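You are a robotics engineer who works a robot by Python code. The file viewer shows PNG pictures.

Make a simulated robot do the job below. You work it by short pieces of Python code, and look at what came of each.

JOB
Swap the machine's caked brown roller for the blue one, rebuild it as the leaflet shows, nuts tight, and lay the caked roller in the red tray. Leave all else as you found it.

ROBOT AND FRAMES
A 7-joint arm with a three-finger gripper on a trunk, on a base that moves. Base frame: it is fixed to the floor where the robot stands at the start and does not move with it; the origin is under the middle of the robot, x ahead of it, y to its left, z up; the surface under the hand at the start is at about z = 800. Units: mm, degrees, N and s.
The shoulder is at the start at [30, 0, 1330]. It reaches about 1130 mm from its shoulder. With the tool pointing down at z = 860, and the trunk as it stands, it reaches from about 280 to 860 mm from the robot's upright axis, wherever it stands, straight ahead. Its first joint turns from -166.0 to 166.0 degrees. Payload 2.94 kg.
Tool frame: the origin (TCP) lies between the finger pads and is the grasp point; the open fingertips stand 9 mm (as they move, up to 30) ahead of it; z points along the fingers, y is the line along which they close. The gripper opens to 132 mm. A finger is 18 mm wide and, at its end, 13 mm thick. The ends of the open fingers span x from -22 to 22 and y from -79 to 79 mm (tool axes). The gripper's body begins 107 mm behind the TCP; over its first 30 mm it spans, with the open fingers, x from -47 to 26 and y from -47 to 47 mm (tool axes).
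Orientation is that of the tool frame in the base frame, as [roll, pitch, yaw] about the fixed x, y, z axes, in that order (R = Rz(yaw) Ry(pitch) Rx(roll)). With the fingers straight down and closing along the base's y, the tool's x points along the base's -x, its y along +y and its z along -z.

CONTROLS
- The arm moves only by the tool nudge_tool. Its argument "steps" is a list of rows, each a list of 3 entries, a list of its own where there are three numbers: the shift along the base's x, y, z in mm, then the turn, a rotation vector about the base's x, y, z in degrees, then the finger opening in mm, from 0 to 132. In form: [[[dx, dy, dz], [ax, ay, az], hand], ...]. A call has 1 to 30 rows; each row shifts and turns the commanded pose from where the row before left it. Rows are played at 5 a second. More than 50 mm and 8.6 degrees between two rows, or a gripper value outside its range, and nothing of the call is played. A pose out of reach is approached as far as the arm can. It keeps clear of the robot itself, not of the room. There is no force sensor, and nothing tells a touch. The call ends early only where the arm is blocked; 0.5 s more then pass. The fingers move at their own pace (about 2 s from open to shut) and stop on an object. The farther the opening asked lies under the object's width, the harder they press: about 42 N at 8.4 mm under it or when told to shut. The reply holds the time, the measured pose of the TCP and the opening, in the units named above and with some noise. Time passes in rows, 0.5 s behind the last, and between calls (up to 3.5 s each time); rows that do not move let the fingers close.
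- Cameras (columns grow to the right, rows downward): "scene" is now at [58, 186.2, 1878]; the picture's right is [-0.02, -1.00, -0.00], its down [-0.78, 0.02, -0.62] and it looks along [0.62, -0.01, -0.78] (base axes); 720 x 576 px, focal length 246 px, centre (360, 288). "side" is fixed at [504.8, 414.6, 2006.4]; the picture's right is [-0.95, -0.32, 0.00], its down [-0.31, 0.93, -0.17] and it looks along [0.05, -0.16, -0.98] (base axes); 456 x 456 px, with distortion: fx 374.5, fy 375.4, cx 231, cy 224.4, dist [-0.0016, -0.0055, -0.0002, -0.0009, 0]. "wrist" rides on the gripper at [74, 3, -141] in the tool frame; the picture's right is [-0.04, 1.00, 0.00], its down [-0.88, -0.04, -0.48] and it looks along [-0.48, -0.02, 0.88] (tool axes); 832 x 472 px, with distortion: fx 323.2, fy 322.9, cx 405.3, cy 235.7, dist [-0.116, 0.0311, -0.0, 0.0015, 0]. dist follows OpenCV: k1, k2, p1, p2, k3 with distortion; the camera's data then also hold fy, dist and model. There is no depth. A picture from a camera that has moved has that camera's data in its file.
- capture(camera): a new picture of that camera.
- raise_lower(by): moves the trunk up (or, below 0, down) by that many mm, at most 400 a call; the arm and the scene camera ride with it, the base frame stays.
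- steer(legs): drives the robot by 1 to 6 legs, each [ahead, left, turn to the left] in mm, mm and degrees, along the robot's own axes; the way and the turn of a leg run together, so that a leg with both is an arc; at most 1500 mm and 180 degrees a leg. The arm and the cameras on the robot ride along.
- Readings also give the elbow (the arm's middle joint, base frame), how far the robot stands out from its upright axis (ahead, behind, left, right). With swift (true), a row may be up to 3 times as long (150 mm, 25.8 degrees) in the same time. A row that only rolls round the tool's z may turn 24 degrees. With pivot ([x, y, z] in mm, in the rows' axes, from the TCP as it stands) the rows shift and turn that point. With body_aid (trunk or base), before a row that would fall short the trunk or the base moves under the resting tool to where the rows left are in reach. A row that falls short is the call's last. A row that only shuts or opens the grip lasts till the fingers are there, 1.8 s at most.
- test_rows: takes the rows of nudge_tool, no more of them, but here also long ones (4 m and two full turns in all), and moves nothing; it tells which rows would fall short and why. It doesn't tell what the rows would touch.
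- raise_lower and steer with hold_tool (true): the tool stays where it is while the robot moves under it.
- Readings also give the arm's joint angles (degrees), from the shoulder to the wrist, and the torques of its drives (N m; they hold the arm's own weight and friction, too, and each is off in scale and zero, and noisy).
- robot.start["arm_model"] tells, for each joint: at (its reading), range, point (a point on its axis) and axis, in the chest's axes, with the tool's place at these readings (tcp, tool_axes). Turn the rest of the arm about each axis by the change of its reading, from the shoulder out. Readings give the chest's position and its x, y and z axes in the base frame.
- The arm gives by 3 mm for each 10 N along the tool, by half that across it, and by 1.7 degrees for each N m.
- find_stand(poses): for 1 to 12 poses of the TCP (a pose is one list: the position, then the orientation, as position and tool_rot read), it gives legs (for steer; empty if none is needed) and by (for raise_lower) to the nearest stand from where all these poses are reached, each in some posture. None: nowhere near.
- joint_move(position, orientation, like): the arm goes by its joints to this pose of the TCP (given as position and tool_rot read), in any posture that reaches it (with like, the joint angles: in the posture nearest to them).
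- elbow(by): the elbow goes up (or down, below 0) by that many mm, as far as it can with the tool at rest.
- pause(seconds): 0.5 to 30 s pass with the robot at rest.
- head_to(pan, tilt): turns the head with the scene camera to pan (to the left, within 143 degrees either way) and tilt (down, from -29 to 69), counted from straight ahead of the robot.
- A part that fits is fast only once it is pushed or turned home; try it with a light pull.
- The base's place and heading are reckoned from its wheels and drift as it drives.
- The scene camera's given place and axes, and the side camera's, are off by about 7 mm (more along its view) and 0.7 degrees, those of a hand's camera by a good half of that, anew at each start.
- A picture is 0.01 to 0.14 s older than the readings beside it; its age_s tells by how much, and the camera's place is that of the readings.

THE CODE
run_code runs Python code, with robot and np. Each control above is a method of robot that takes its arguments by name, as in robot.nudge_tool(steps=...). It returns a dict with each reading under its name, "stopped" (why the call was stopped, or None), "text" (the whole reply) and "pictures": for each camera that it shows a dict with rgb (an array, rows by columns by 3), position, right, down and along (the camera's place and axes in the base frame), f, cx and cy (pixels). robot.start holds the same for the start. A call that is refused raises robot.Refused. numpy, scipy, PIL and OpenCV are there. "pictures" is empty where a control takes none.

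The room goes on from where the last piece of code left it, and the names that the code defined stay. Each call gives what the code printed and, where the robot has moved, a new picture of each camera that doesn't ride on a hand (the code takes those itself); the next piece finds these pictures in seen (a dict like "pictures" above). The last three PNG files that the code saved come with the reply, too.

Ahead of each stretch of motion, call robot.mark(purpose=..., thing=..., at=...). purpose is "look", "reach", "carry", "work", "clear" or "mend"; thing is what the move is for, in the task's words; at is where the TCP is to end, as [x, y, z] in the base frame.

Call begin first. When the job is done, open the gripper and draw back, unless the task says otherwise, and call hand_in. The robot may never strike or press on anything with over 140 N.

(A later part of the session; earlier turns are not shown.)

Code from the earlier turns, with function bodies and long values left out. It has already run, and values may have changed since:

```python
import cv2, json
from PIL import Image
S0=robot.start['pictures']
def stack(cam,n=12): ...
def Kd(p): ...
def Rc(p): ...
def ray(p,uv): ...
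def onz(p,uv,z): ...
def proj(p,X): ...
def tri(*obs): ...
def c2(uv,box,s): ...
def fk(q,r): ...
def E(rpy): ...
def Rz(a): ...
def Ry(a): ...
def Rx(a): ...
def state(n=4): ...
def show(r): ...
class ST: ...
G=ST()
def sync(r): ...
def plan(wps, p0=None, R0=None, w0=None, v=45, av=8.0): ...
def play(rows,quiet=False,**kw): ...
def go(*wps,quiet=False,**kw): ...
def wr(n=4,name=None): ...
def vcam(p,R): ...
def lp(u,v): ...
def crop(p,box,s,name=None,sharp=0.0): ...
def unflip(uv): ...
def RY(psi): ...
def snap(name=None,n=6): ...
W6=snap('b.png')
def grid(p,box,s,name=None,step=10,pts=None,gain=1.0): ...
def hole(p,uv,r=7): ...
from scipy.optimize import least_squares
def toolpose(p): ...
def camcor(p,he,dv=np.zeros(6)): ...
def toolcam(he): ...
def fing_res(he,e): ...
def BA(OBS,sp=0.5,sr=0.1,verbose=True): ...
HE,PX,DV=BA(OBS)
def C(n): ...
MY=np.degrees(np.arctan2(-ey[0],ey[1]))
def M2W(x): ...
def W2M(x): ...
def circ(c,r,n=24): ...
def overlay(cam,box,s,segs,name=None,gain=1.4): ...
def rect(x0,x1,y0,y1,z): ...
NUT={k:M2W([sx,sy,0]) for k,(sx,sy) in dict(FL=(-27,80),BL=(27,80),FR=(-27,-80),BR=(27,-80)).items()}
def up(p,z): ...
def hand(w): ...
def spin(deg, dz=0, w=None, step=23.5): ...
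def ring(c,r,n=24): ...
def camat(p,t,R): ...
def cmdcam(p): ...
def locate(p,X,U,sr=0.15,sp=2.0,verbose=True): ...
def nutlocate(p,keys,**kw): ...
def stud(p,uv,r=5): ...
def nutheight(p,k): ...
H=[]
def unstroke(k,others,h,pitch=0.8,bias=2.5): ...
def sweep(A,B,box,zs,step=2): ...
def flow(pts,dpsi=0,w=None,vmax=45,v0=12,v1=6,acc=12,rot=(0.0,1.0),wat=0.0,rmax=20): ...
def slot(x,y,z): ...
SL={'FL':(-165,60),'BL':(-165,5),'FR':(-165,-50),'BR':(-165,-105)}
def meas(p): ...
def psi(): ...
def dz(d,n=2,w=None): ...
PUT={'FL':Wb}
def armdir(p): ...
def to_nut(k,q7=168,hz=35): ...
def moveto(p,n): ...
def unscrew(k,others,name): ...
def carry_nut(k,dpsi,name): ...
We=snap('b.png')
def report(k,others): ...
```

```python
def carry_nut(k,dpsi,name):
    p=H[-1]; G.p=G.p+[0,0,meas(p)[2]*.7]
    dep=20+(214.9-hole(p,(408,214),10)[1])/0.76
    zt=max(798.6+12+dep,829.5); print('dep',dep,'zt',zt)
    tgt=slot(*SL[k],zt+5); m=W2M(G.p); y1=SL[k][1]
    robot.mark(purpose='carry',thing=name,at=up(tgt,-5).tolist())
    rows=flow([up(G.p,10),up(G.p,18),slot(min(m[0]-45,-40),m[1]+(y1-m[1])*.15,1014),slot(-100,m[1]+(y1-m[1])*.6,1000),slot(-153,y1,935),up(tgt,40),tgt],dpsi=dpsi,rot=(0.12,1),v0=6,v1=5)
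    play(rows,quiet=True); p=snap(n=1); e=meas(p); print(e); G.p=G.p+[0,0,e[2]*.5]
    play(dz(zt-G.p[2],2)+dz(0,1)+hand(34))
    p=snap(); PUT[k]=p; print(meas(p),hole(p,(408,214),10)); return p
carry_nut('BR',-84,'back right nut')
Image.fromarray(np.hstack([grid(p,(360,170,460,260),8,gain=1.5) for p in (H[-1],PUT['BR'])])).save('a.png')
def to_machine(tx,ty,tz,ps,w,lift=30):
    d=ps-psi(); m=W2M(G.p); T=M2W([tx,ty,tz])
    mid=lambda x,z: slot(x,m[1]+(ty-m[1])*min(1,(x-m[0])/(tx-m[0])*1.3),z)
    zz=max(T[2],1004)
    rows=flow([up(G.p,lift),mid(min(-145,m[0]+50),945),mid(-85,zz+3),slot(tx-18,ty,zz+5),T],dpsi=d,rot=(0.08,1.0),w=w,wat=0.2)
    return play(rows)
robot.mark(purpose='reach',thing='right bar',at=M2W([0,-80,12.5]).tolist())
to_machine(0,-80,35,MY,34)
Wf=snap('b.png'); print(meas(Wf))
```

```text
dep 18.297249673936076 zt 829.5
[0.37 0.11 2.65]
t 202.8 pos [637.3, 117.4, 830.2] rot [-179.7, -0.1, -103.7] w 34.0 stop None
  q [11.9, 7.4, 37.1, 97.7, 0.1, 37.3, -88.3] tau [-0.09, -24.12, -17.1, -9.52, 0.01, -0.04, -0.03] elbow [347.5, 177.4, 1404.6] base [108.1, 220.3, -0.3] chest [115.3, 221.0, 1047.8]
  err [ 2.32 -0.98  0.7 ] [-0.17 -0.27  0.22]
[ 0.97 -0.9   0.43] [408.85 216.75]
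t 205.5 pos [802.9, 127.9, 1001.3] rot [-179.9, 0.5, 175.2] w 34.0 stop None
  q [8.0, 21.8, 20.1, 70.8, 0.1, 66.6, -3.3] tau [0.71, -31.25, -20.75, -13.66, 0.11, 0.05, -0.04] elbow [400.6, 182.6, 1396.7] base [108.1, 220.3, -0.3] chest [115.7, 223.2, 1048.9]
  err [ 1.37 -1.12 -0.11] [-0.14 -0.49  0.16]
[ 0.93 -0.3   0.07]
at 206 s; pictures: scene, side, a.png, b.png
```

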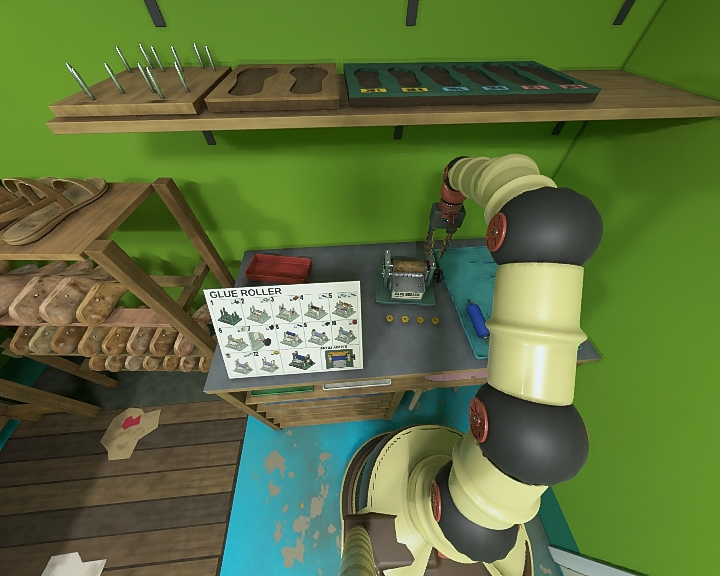

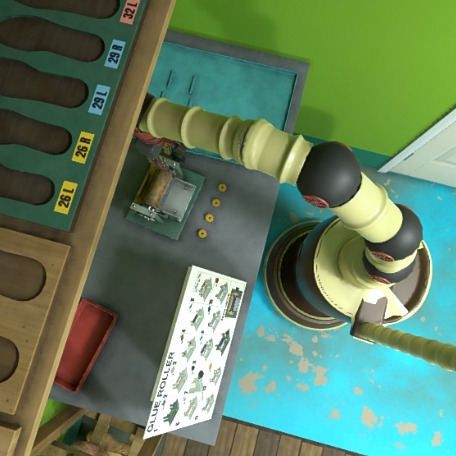

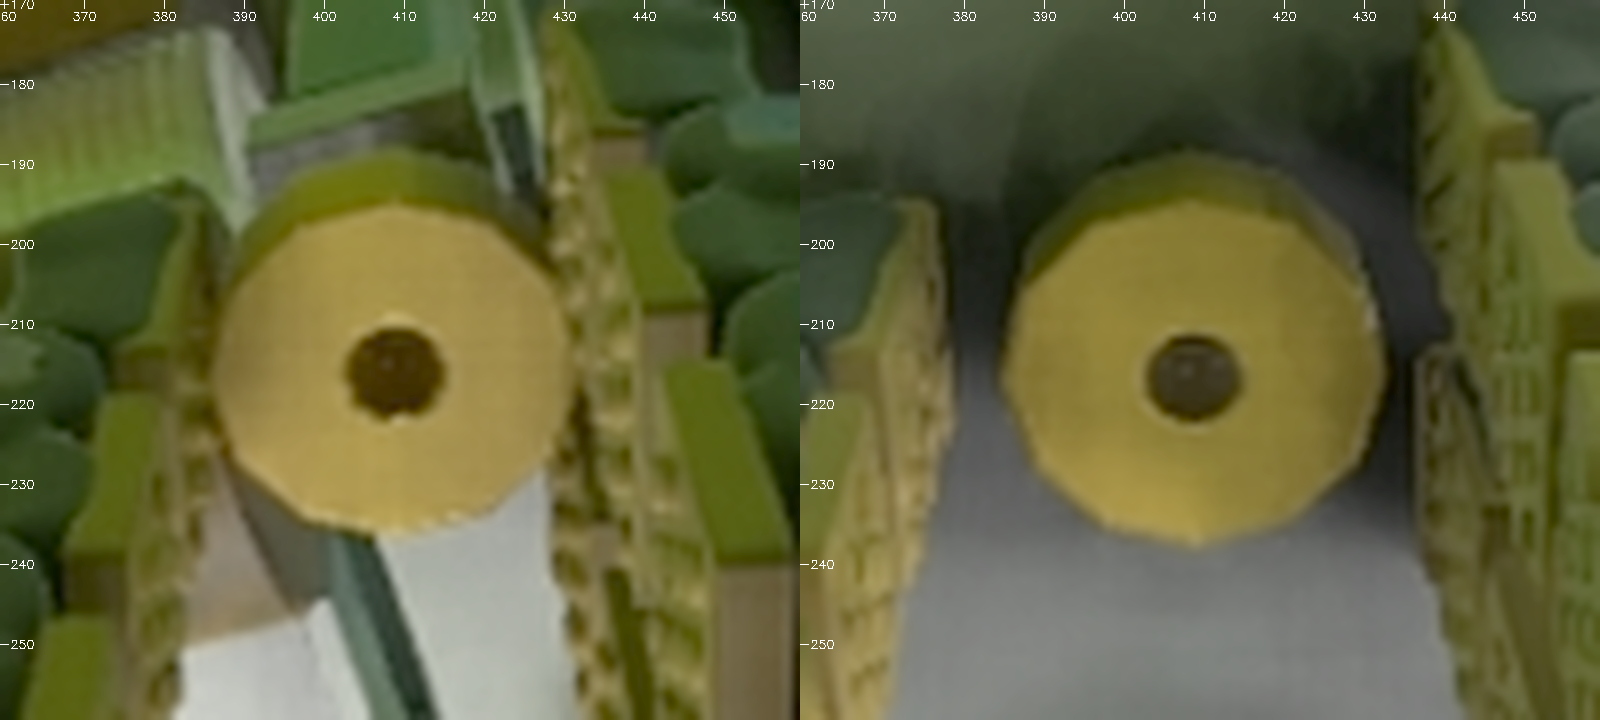

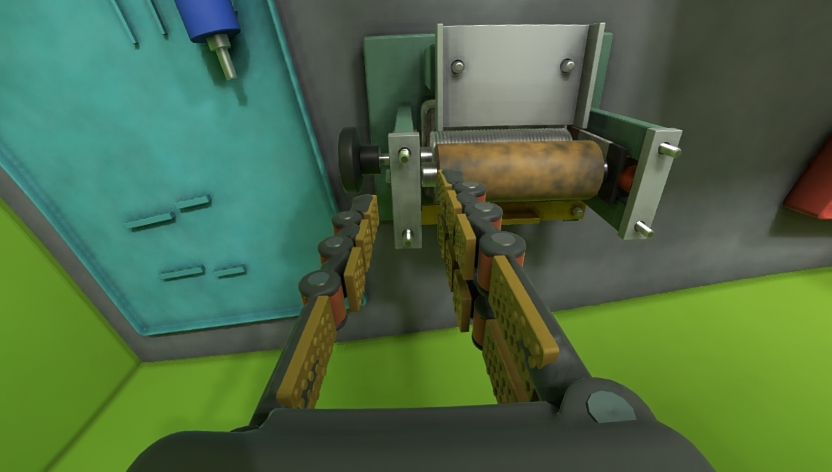

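```python
def mcam(p): return camat(p,p['cmd'][0]+meas(p),p['cmd'][1])
def boxM(x0,x1,y0,y1,z0,z1,col=(255,0,255)):
    s=[(rect(x0,x1,y0,y1,z0),col),(rect(x0,x1,y0,y1,z1),col)]
    for x in (x0,x1):
        for y in (y0,y1): s.append((M2W([[x,y,z0],[x,y,z1]]),col))
    return s
def ringy(c,r,n=32): return M2W([np.array(c)+[r*np.cos(a),0,r*np.sin(a)] for a in np.linspace(0,2*np.pi,n,endpoint=False)])
grid(Wf,(560,90,700,250),8,'a.png',gain=1.6)
grid(Wf,(330,90,470,260),8,'b.png',gain=1.4)
grid(We,(560,50,710,205),8,'c.png',gain=1.8);
```

```text
at 206 s; pictures: a.png, b.png, c.png
```

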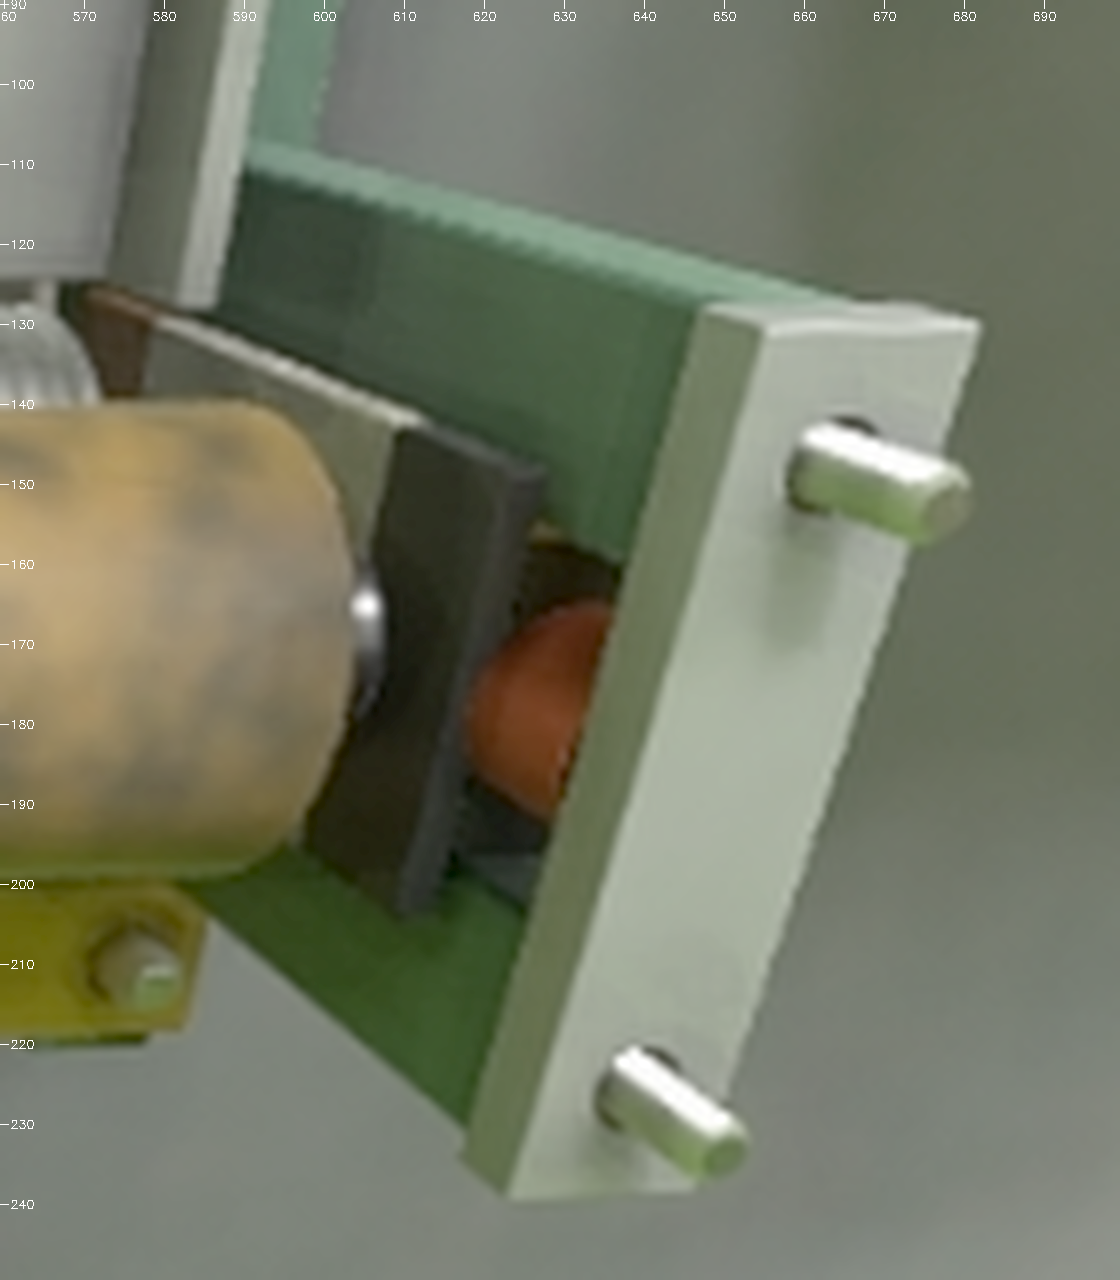

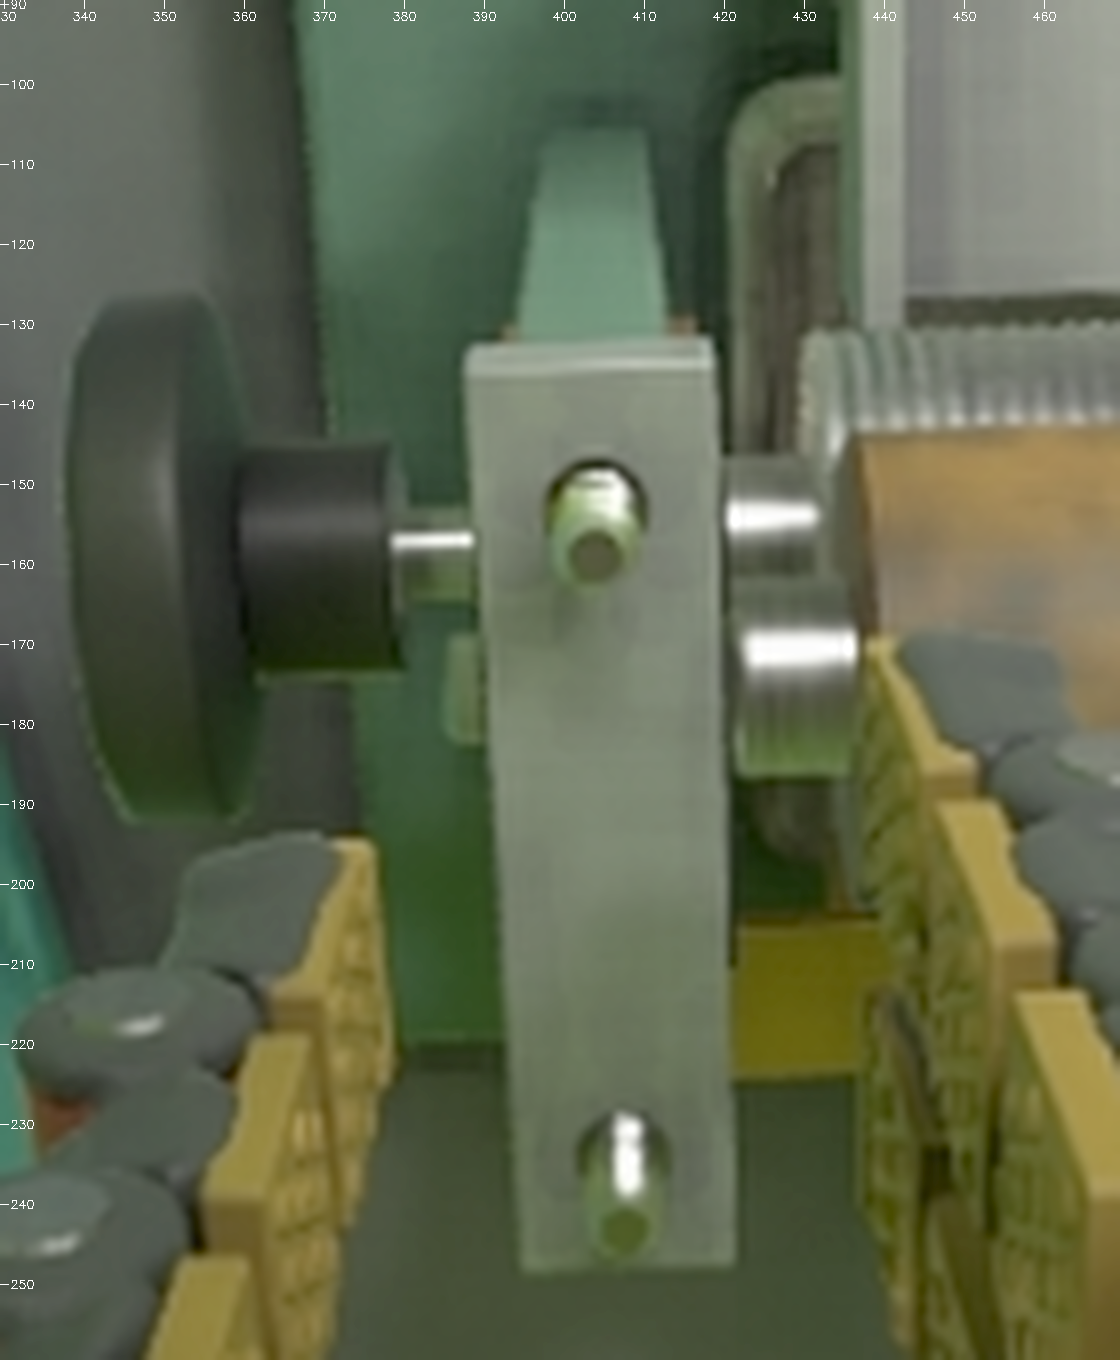

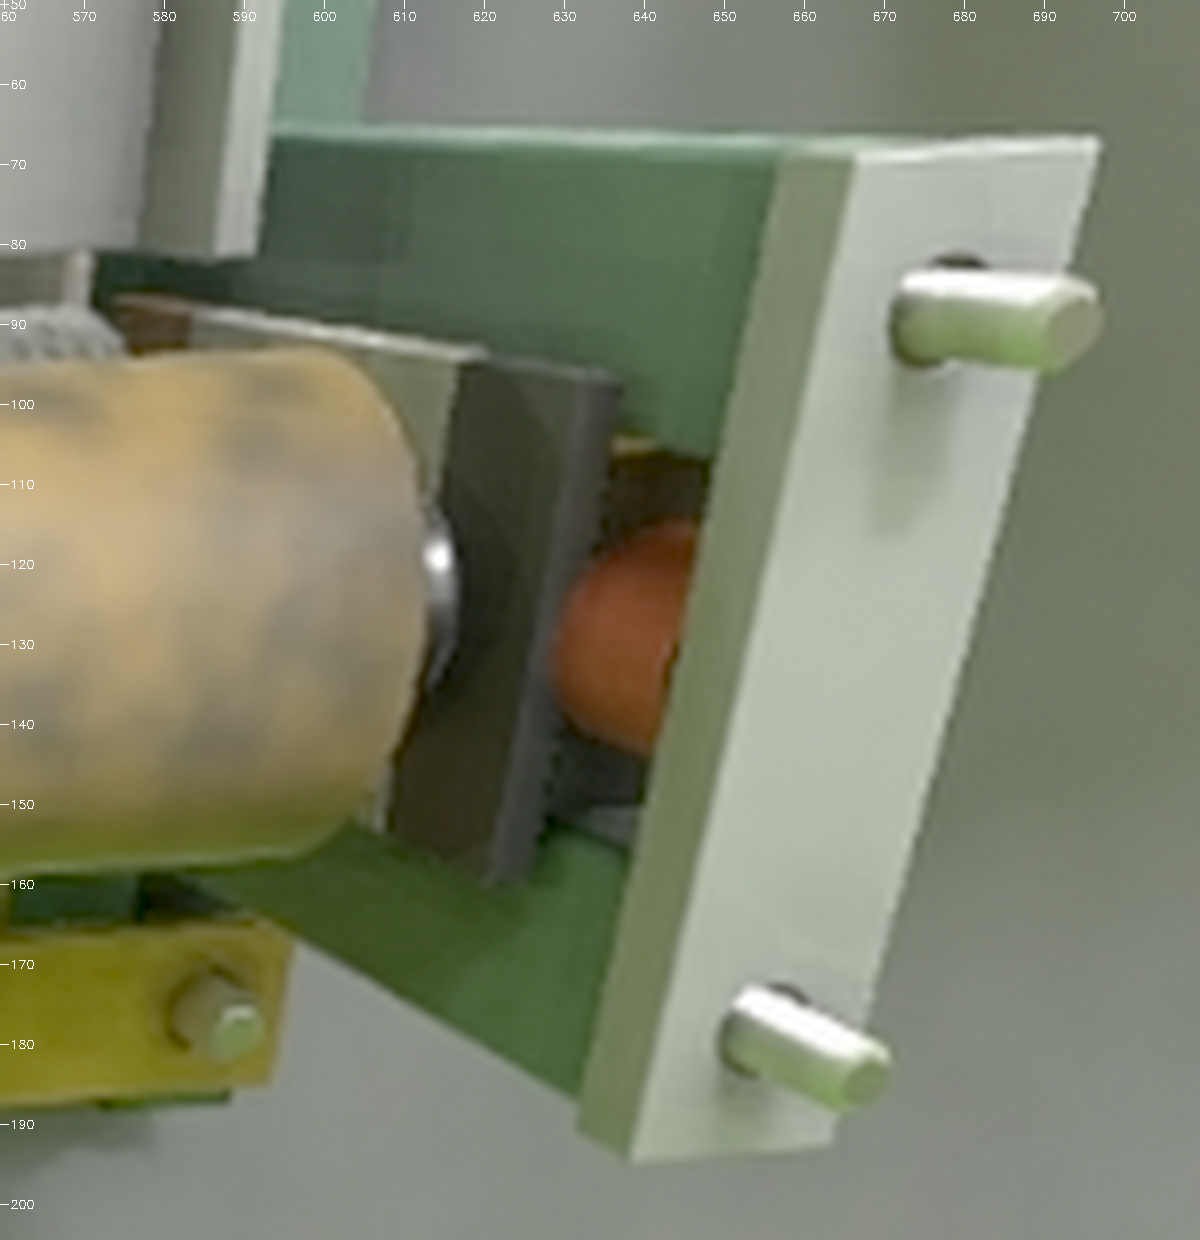

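```python
STUD={k:up(v,-0.8) for k,v in NUT.items()}
locate(Wf,[STUD[k] for k in ('FR','BR','FL','BL')],[(403.6,158.9),(407.5,243.6),(677.7,153.3),(649.8,233.9)])
ue=hole(We,(407,206),9)
locate(We,[NUT['BR'],STUD['FL'],STUD['BL']],[ue,(693.5,90.3),(668,183.9)])
# parametric fit: (view, pixel, function of params)
names=['bx','by','bt','bb','kx','ky','kt','kb','px','py']
P0=dict(bx=38,by=9,bt=-12.5,bb=-18.5,kx=23,ky=12,kt=-36,kb=-52,px=16,py=6)
c5,c6,c1,c2_=C('W5'),C('W6'),C('W1'),C('W2')
D=[(Wf['cam'],(655.5,131),lambda P:[-P['bx'],80-P['by'],P['bt']]),(Wf['cam'],(682,130),lambda P:[-P['bx'],80+P['by'],P['bt']]),(Wf['cam'],(622.7,239.5),lambda P:[P['bx'],80-P['by'],P['bt']]),
(Wf['cam'],(647.3,127.8),lambda P:[-P['bx'],80-P['by'],P['bb']]),(Wf['cam'],(616.8,233.8),lambda P:[P['bx'],80-P['by'],P['bb']]),
(Wf['cam'],(387.7,136),lambda P:[-P['bx'],-80-P['by'],P['bt']]),(Wf['cam'],(418.8,135),lambda P:[-P['bx'],-80+P['by'],P['bt']]),(Wf['cam'],(394.6,248.6),lambda P:[P['bx'],-80-P['by'],P['bt']]),(Wf['cam'],(421.4,247.5),lambda P:[P['bx'],-80+P['by'],P['bt']]),
(We['cam'],(666.5,69.3),lambda P:[-P['bx'],80-P['by'],P['bt']]),(We['cam'],(697.3,67),lambda P:[-P['bx'],80+P['by'],P['bt']]),(We['cam'],(638,194.7),lambda P:[P['bx'],80-P['by'],P['bt']]),(We['cam'],(631.4,191),lambda P:[P['bx'],80-P['by'],P['bb']]),(We['cam'],(657,68),lambda P:[-P['bx'],80-P['by'],P['bb']]),
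(c2_,(103.7,302.8),lambda P:[-P['bx'],-80+P['by'],P['bt']]),(c2_,(106.8,298),lambda P:[-P['bx'],-80+P['by'],P['bb']]),
(Wf['cam'],(623.3,148.3),lambda P:[-P['kx'],80-P['ky'],P['kt']]),(Wf['cam'],(609.2,143),lambda P:[-P['kx'],80-P['ky'],P['kb']]),(Wf['cam'],(609.2,204),lambda P:[P['kx'],80-P['ky'],P['kt']]),(Wf['cam'],(597.3,195),lambda P:[P['kx'],80-P['ky'],P['kb']]),
(We['cam'],(632.3,96.7),lambda P:[-P['kx'],80-P['ky'],P['kt']]),(We['cam'],(616.8,94.8),lambda P:[-P['kx'],80-P['ky'],P['kb']]),(We['cam'],(620.3,160),lambda P:[P['kx'],80-P['ky'],P['kt']]),(We['cam'],(607.3,153.3),lambda P:[P['kx'],80-P['ky'],P['kb']]),
(c6,(576,234.5),lambda P:[-P['kx'],-80+P['ky'],P['kt']]),(c6,(566.7,225.3),lambda P:[-P['kx'],-80+P['ky'],P['kb']]),(c6,(606.5,191.5),lambda P:[P['kx'],-80+P['ky'],P['kt']]),(c6,(595.5,185.5),lambda P:[P['kx'],-80+P['ky'],P['kb']]),
(c5,(450.3,275.5),lambda P:[-P['kx'],-80+P['ky'],P['kb']]),
(c1,c2((415,757),(480,230),9),lambda P:[P['kx'],-80-P['ky'],P['kb']]),(c1,c2((447,815),(480,230),9),lambda P:[P['kx'],-80-P['ky'],P['kt']]),(c1,c2((474,541),(480,230),9),lambda P:[-P['kx'],-80-P['ky'],P['kb']]),
]
def f(x):
    P=dict(zip(names,x)); return np.r_[np.concatenate([proj(c,M2W(g(P)))[0]-u for c,u,g in D]),(x-list(P0.values()))*0.01]
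s=least_squares(f,list(P0.values()),loss='soft_l1',f_scale=.5); PM=dict(zip(names,s.x)); print({k:round(v,2) for k,v in PM.items()}); print(s.fun[:-10].reshape(-1,2).T)
def model(rr=21,rz=-54,rl=58,br=9):
    segs=[]
    for sy in (-80,80):
        segs+=boxM(-PM['kx'],PM['kx'],sy-PM['ky'],sy+PM['ky'],PM['kb'],PM['kt'],(0,255,255))
        segs+=[(M2W(circ([0,sy,z],br)),(255,255,0)) for z in (PM['kt'],PM['bb'])]
        segs+=[(ringy([0,np.sign(sy)*rl,rz],rr),(255,0,255)),(ringy([0,np.sign(sy)*(80-PM['ky']-.5),rz],9),(255,0,255))]
    return segs
overlay(Wf['cam'],(400,110,700,250),6,model(),'a.png',gain=1.6)
overlay(c2_,(85,265,185,335),14,model(),'b.png',gain=1.6)
overlay(C('W4'),(320,250,520,345),9,model(),'c.png',gain=1.6);
```

```text
actual-cmd [ 0.05  0.89 -0.12  0.01 -0.06  0.13] sd [0.2  0.15 0.38] res px [ 0.08  0.17 -0.08 -0.12 -0.18 -0.22  0.21  0.18]
actual-cmd [-1.02  0.18  0.31 -0.01  0.05 -0.01] sd [0.24 0.2  0.41] res px [ 0.15  0.03  0.16 -0.35 -0.35  0.34]
{'bx': np.float64(37.65), 'by': np.float64(8.9), 'bt': np.float64(-12.89), 'bb': np.float64(-20.53), 'kx': np.float64(20.66), 'ky': np.float64(10.51), 'kt': np.float64(-36.22), 'kb': np.float64(-53.18), 'px': np.float64(16.0), 'py': np.float64(6.0)}
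[[-0.53  0.07  0.04 -0.57 -0.06 -0.27 -0.31  0.19 -0.38  0.3   0.03  0.01 -0.34  0.32  0.19 -0.24 -0.33  0.18 -0.34 -0.13 -0.03  0.3   0.2  -0.01
  -0.69 -0.07 -0.43 -0.28 -0.17  0.1   0.36  0.41]
 [-0.49  0.41  0.13  0.25  0.64 -0.03 -0.39 -0.03  0.11 -0.51 -0.09 -0.53 -1.01  0.48  0.43  0.36  0.52  0.04  0.24  0.64 -0.04 -0.69 -0.8  -0.4
   0.84  0.91  1.95  0.57 -0.64 -1.4   0.35 -0.31]]
at 206 s; pictures: a.png, b.png, c.png
```

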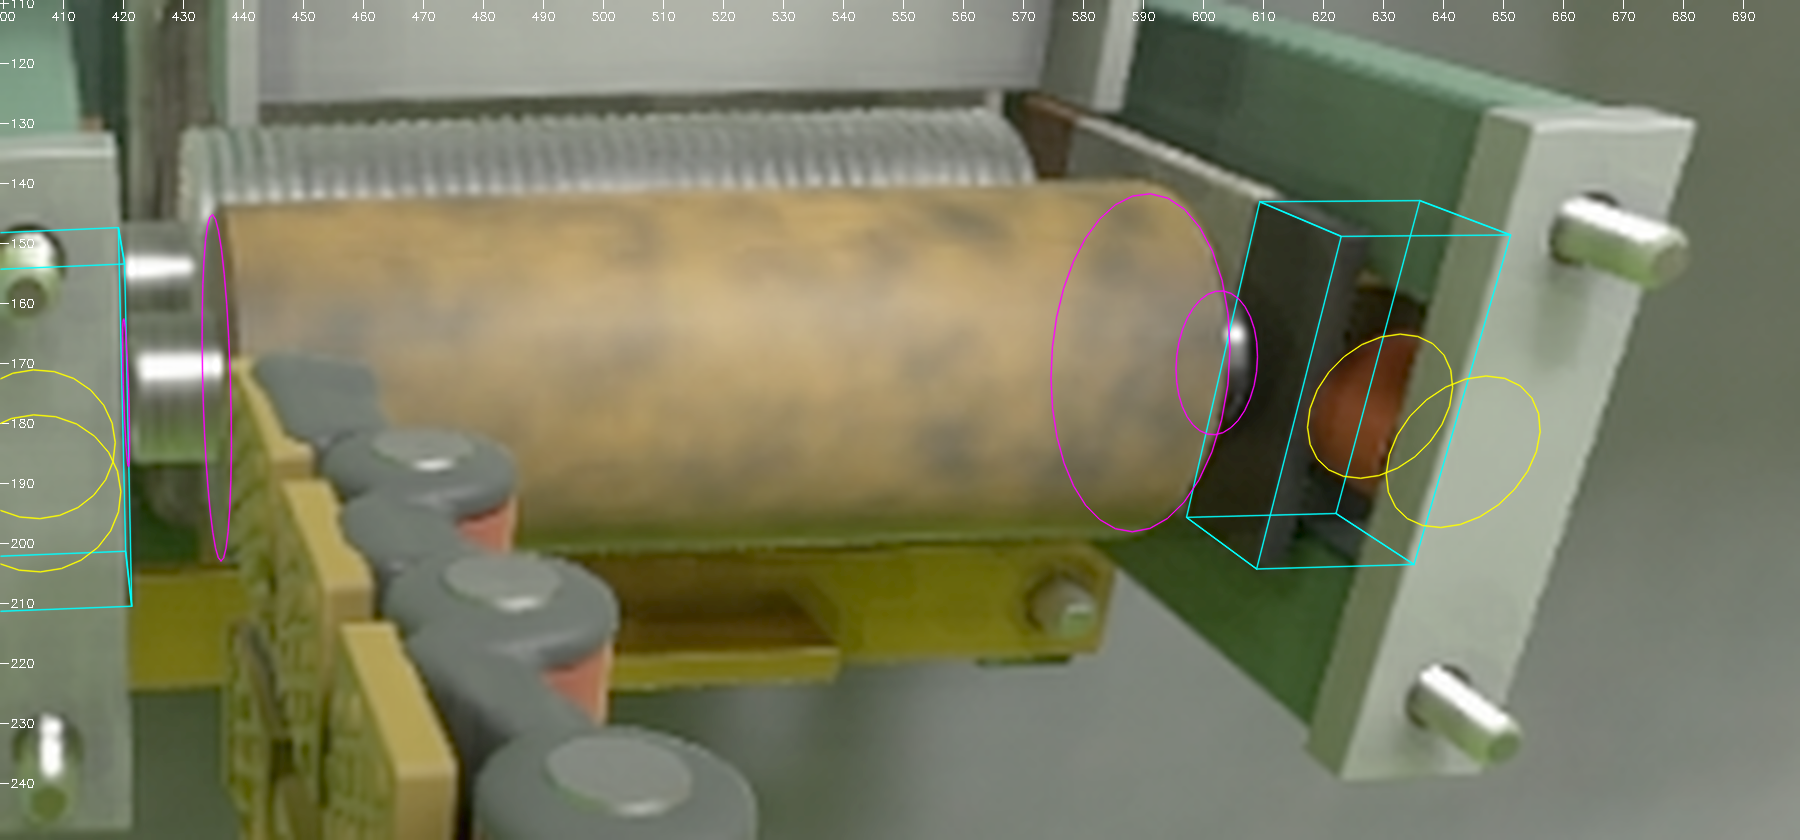

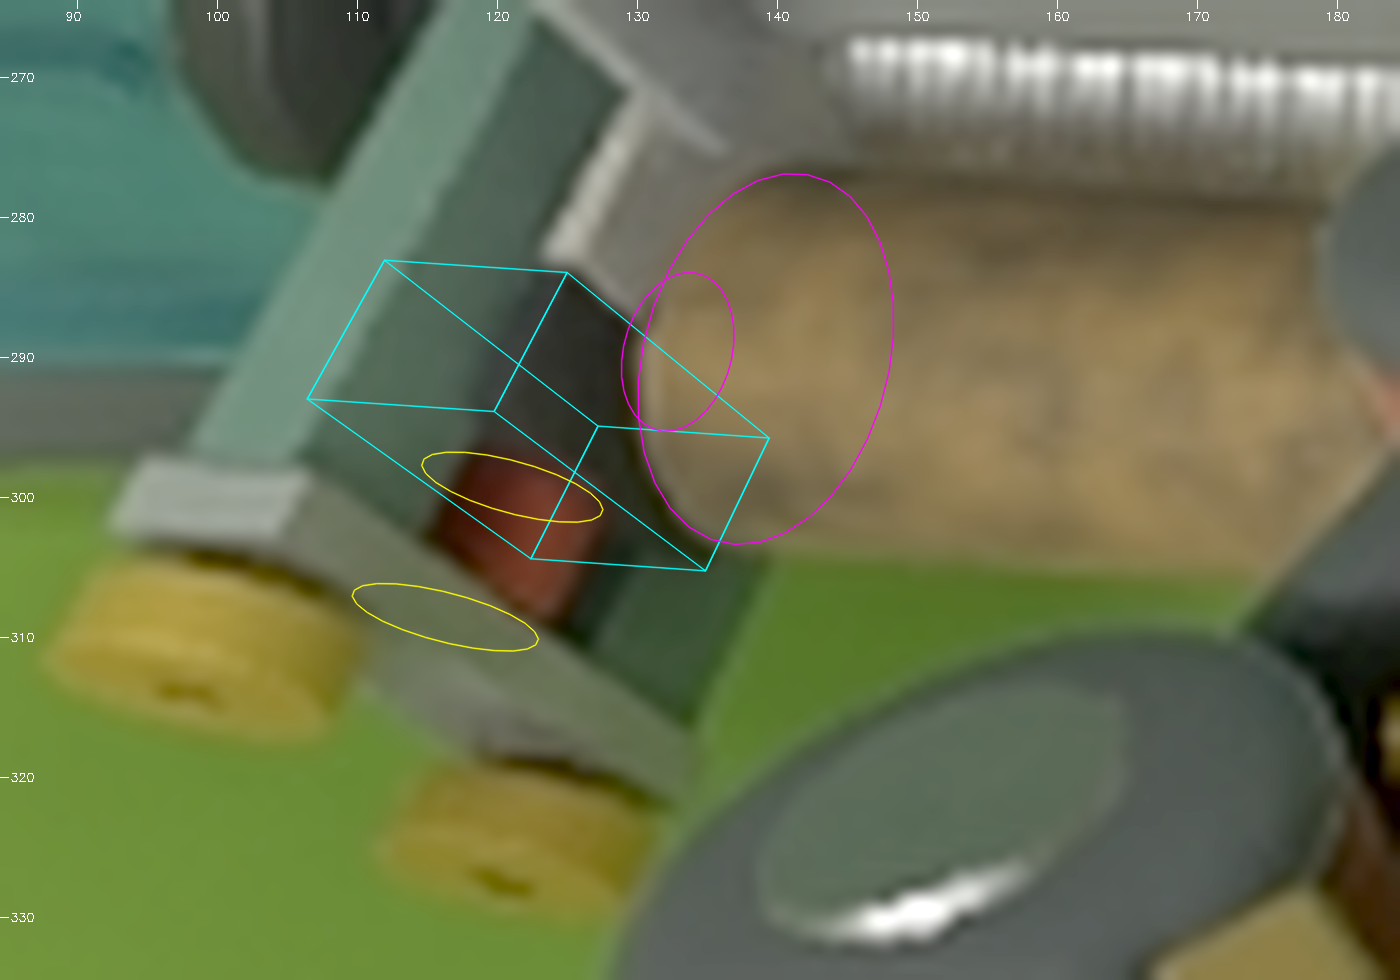

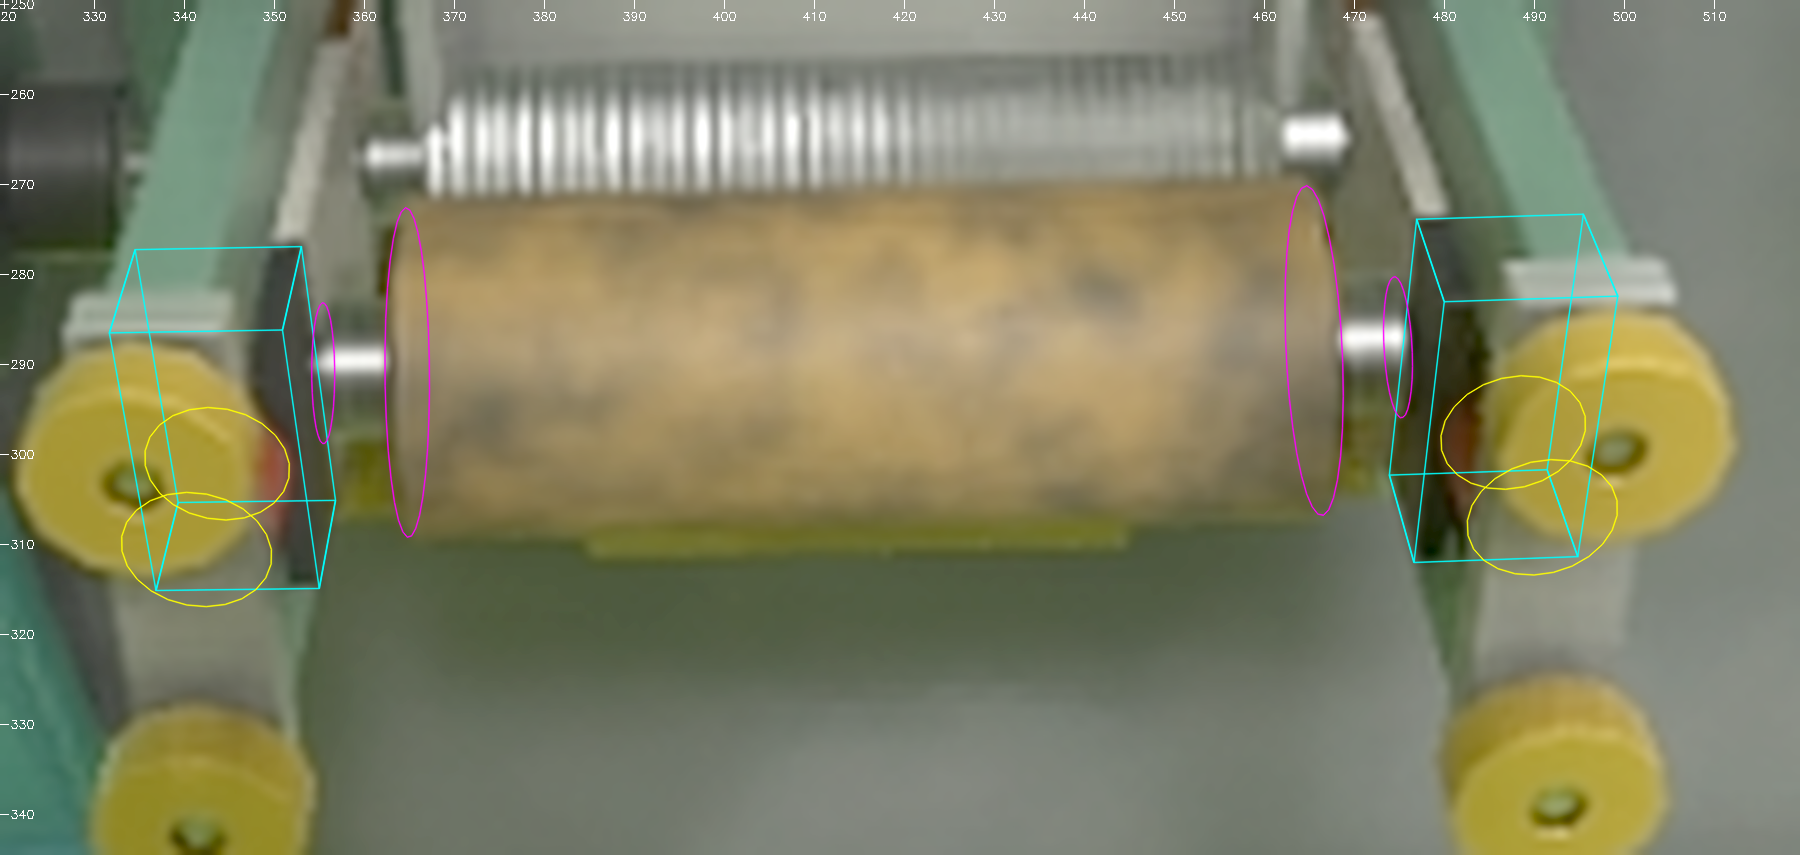

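```python
TC=toolcam(HE)
def rectify(p,cam,O,A,B,ar,br,s=20,gain=1.4,step=5):
    a,b=np.meshgrid(np.arange(ar[0],ar[1],1/s),np.arange(br[0],br[1],1/s))
    X=np.array(O)+a.reshape(-1,1)*np.array(A)+b.reshape(-1,1)*np.array(B)
    U=proj(cam,X).reshape(a.shape+(2,)).astype(np.float32)
    c=cv2.remap(p['rgb'],U[...,0],U[...,1],cv2.INTER_LANCZOS4); c=np.clip(255*(c/255.)**(1/gain),0,255).astype(np.uint8).copy()
    o=c.copy()
    for x in range(int(np.ceil(ar[0]/step))*step,int(ar[1]),step):
        X=int((x-ar[0])*s); cv2.line(o,(X,0),(X,c.shape[0]),(255,255,255),1); cv2.putText(c,str(x),(X+2,12),0,.4,(255,255,0),1)
    for y in range(int(np.ceil(br[0]/step))*step,int(br[1]),step):
        Y=int((y-br[0])*s); cv2.line(o,(0,Y),(c.shape[1],Y),(255,255,255),1); cv2.putText(c,str(y),(2,Y-2),0,.4,(255,255,0),1)
    return cv2.addWeighted(c,.75,o,.25,0)
a=rectify(W6,TC,[8.9,0,0],[0,1,0],[0,0,1],(-45,-12),(-10,38))
b=rectify(W6,TC,[21.9,0,0],[0,1,0],[0,0,1],(12,45),(-10,38))
Image.fromarray(np.hstack([a,b])).save('a.png')
sc3=stack('scene',6); grid(sc3,(405,190,475,290),12,'b.png')
grid(S0['side'],(300,15,350,75),16,'c.png');
```

```text
at 206 s; pictures: a.png, b.png, c.png
```

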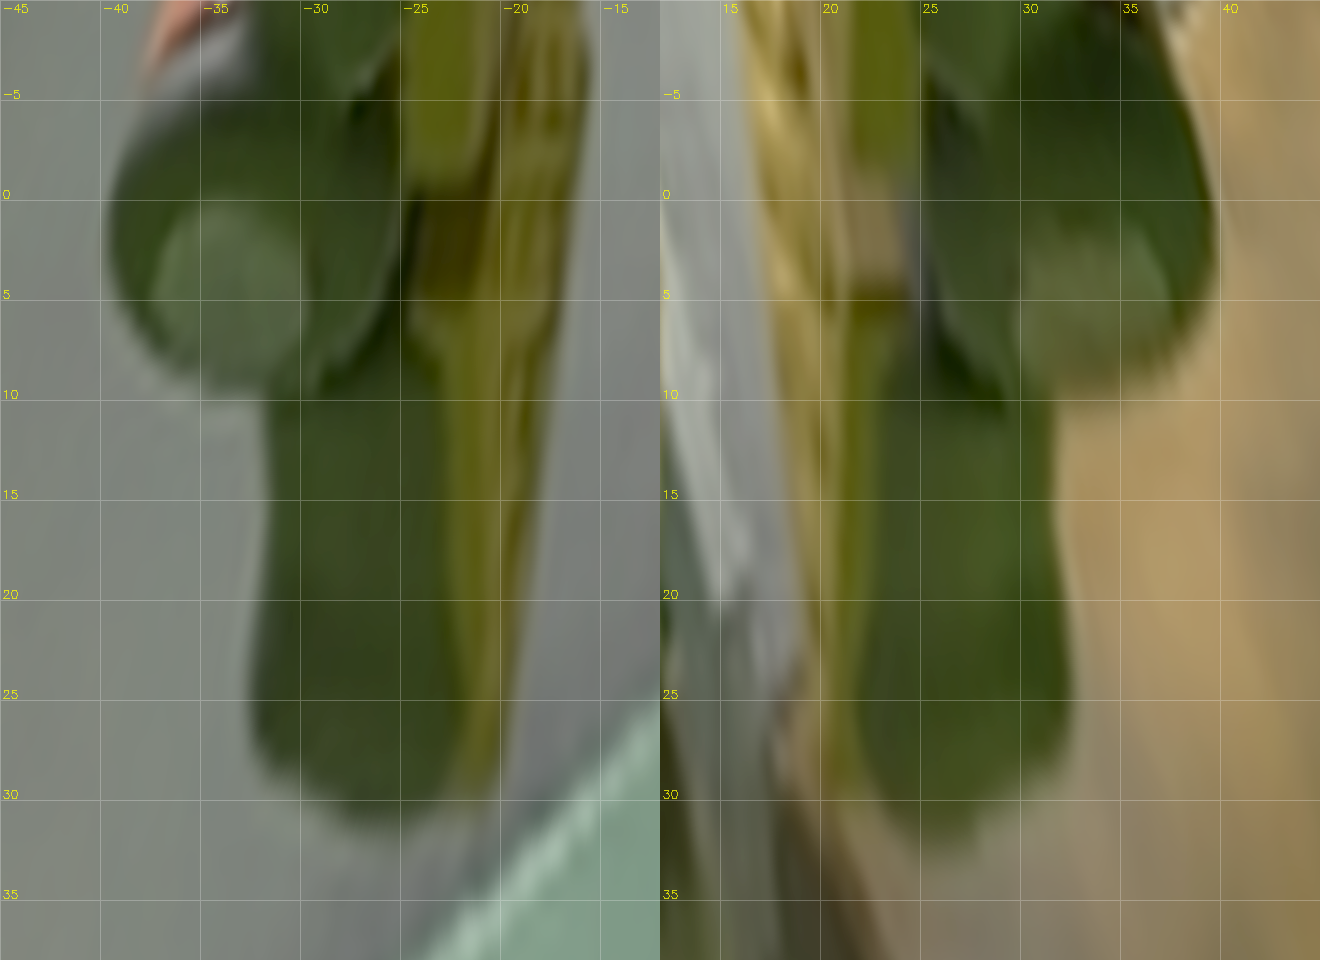

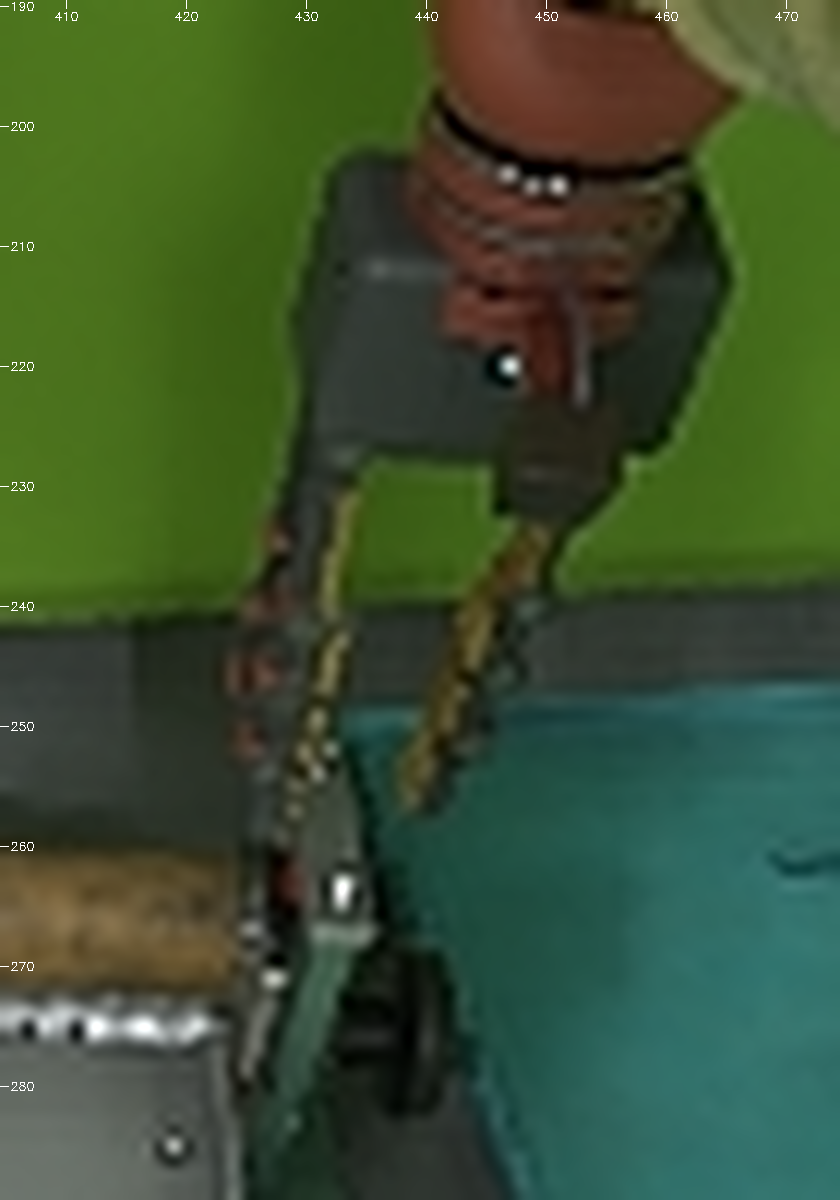

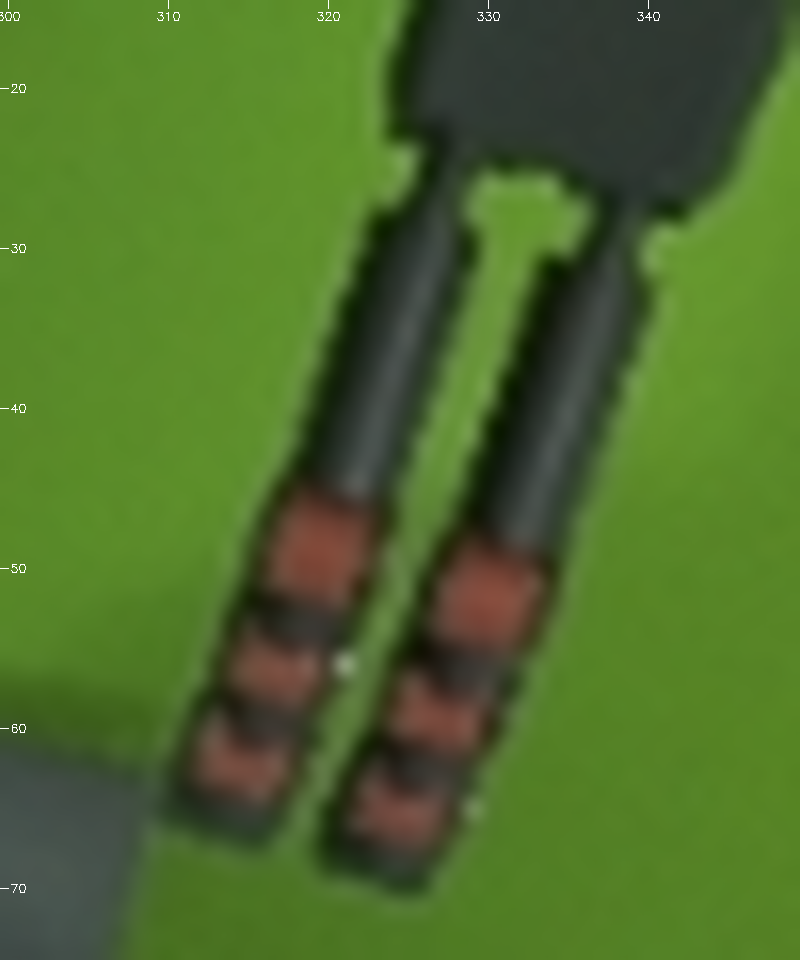

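```python
G.p=G.p+Wf['dx'][:3]
play(moveto(M2W([0,-80,11]),3)+hand(8))
Wg=snap('b.png'); print(meas(Wg))
cam=cmdcam(Wg)
ST4=[M2W(circ([sx,sy,-0.8],2,12)) for sx in(-27,27) for sy in (-80,80)]
def barsegs(sy): return boxM(-37.7,37.7,sy-9,sy+9,-20.6,-12.8,(0,255,255))
overlay(cam,(340,120,740,300),4,ST4+barsegs(-80)+barsegs(80),'a.png');
```

```text
t 207.6 pos [802.9, 128.7, 976.0] rot [180.0, 0.3, 175.3] w 18.0 stop None
  q [8.0, 22.4, 21.4, 71.6, 0.1, 64.0, -3.4] tau [0.26, -31.99, -20.96, -13.49, -0.09, -0.03, 0.06] elbow [408.1, 184.9, 1390.6] base [108.1, 220.3, -0.3] chest [116.0, 223.2, 1048.9]
  err [ 1.37 -0.32 -1.41] [-0.03 -0.3   0.26]
[ 1.13  0.12 -1.72]
at 208 s; pictures: scene, side, b.png, a.png
```

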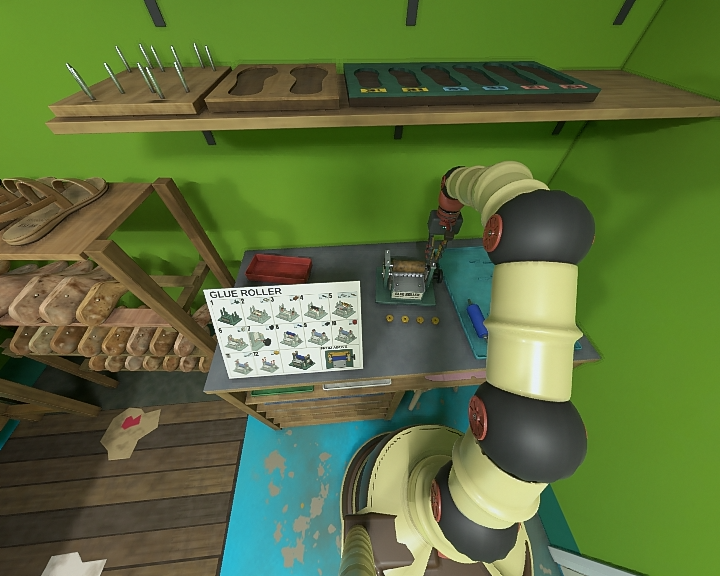

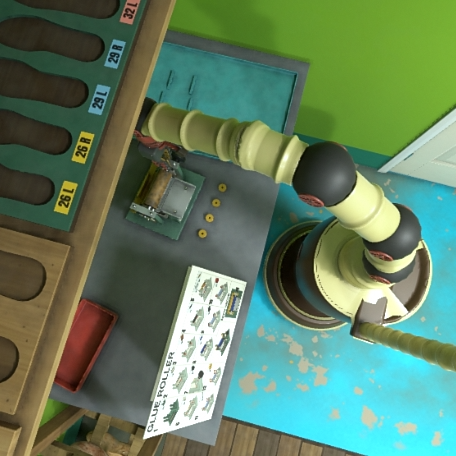

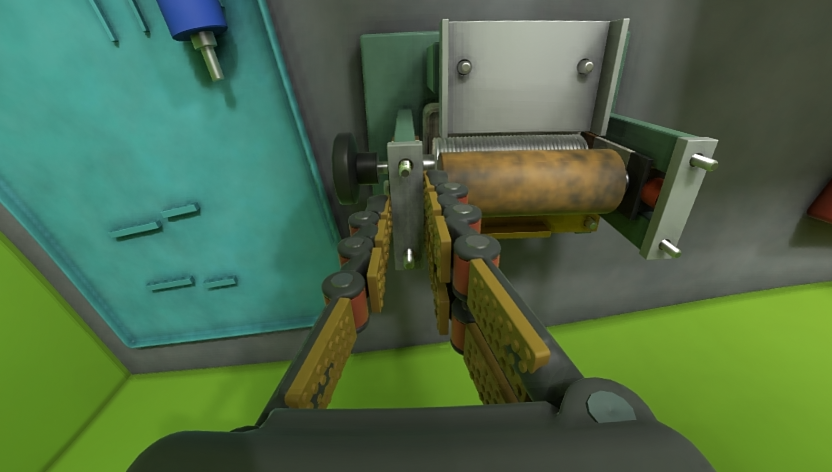

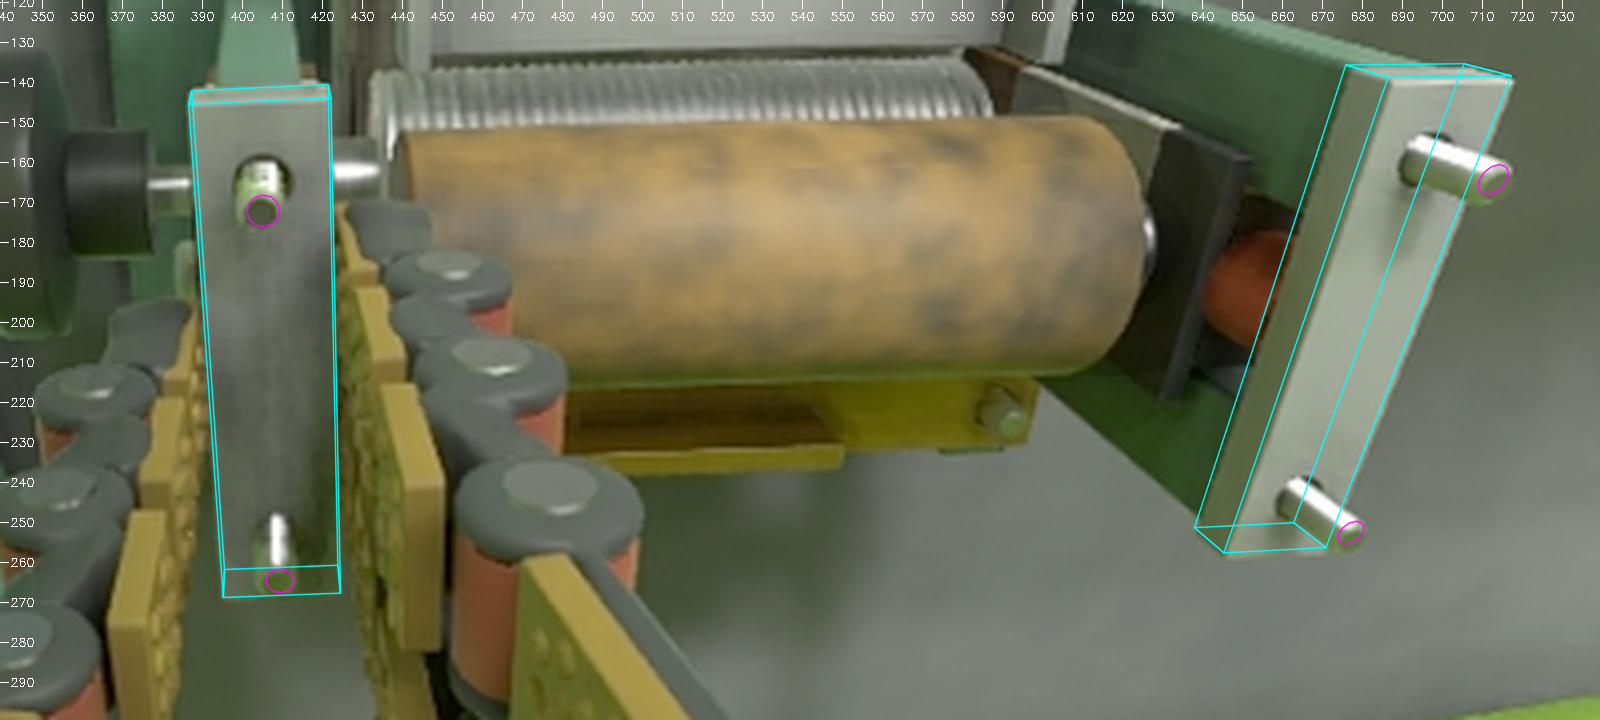

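```python
robot.mark(purpose='carry',thing='right bar',at=slot(-245,-105,831).tolist())
play(flow([up(G.p,15),up(G.p,28),M2W([-30,-83,44])],v0=5,v1=12))
Wh=snap('b.png'); print(meas(Wh))
grid(Wh,(340,110,480,290),6,'a.png',gain=1.4);
```

```text
t 208.9 pos [772.5, 128.0, 1009.0] rot [-179.9, -0.1, 175.3] w 18.0 stop None
  q [8.4, 17.3, 21.4, 75.4, 0.0, 65.7, -3.9] tau [0.17, -29.93, -20.77, -13.98, -0.03, 0.14, 0.12] elbow [374.9, 186.1, 1413.7] base [108.1, 220.3, -0.3] chest [115.7, 223.2, 1048.9]
  err [ 1.12 -0.62 -1.41] [-0.09  0.11  0.26]
[ 0.09 -0.22 -1.8 ]
at 209 s; pictures: scene, side, b.png, a.png
```

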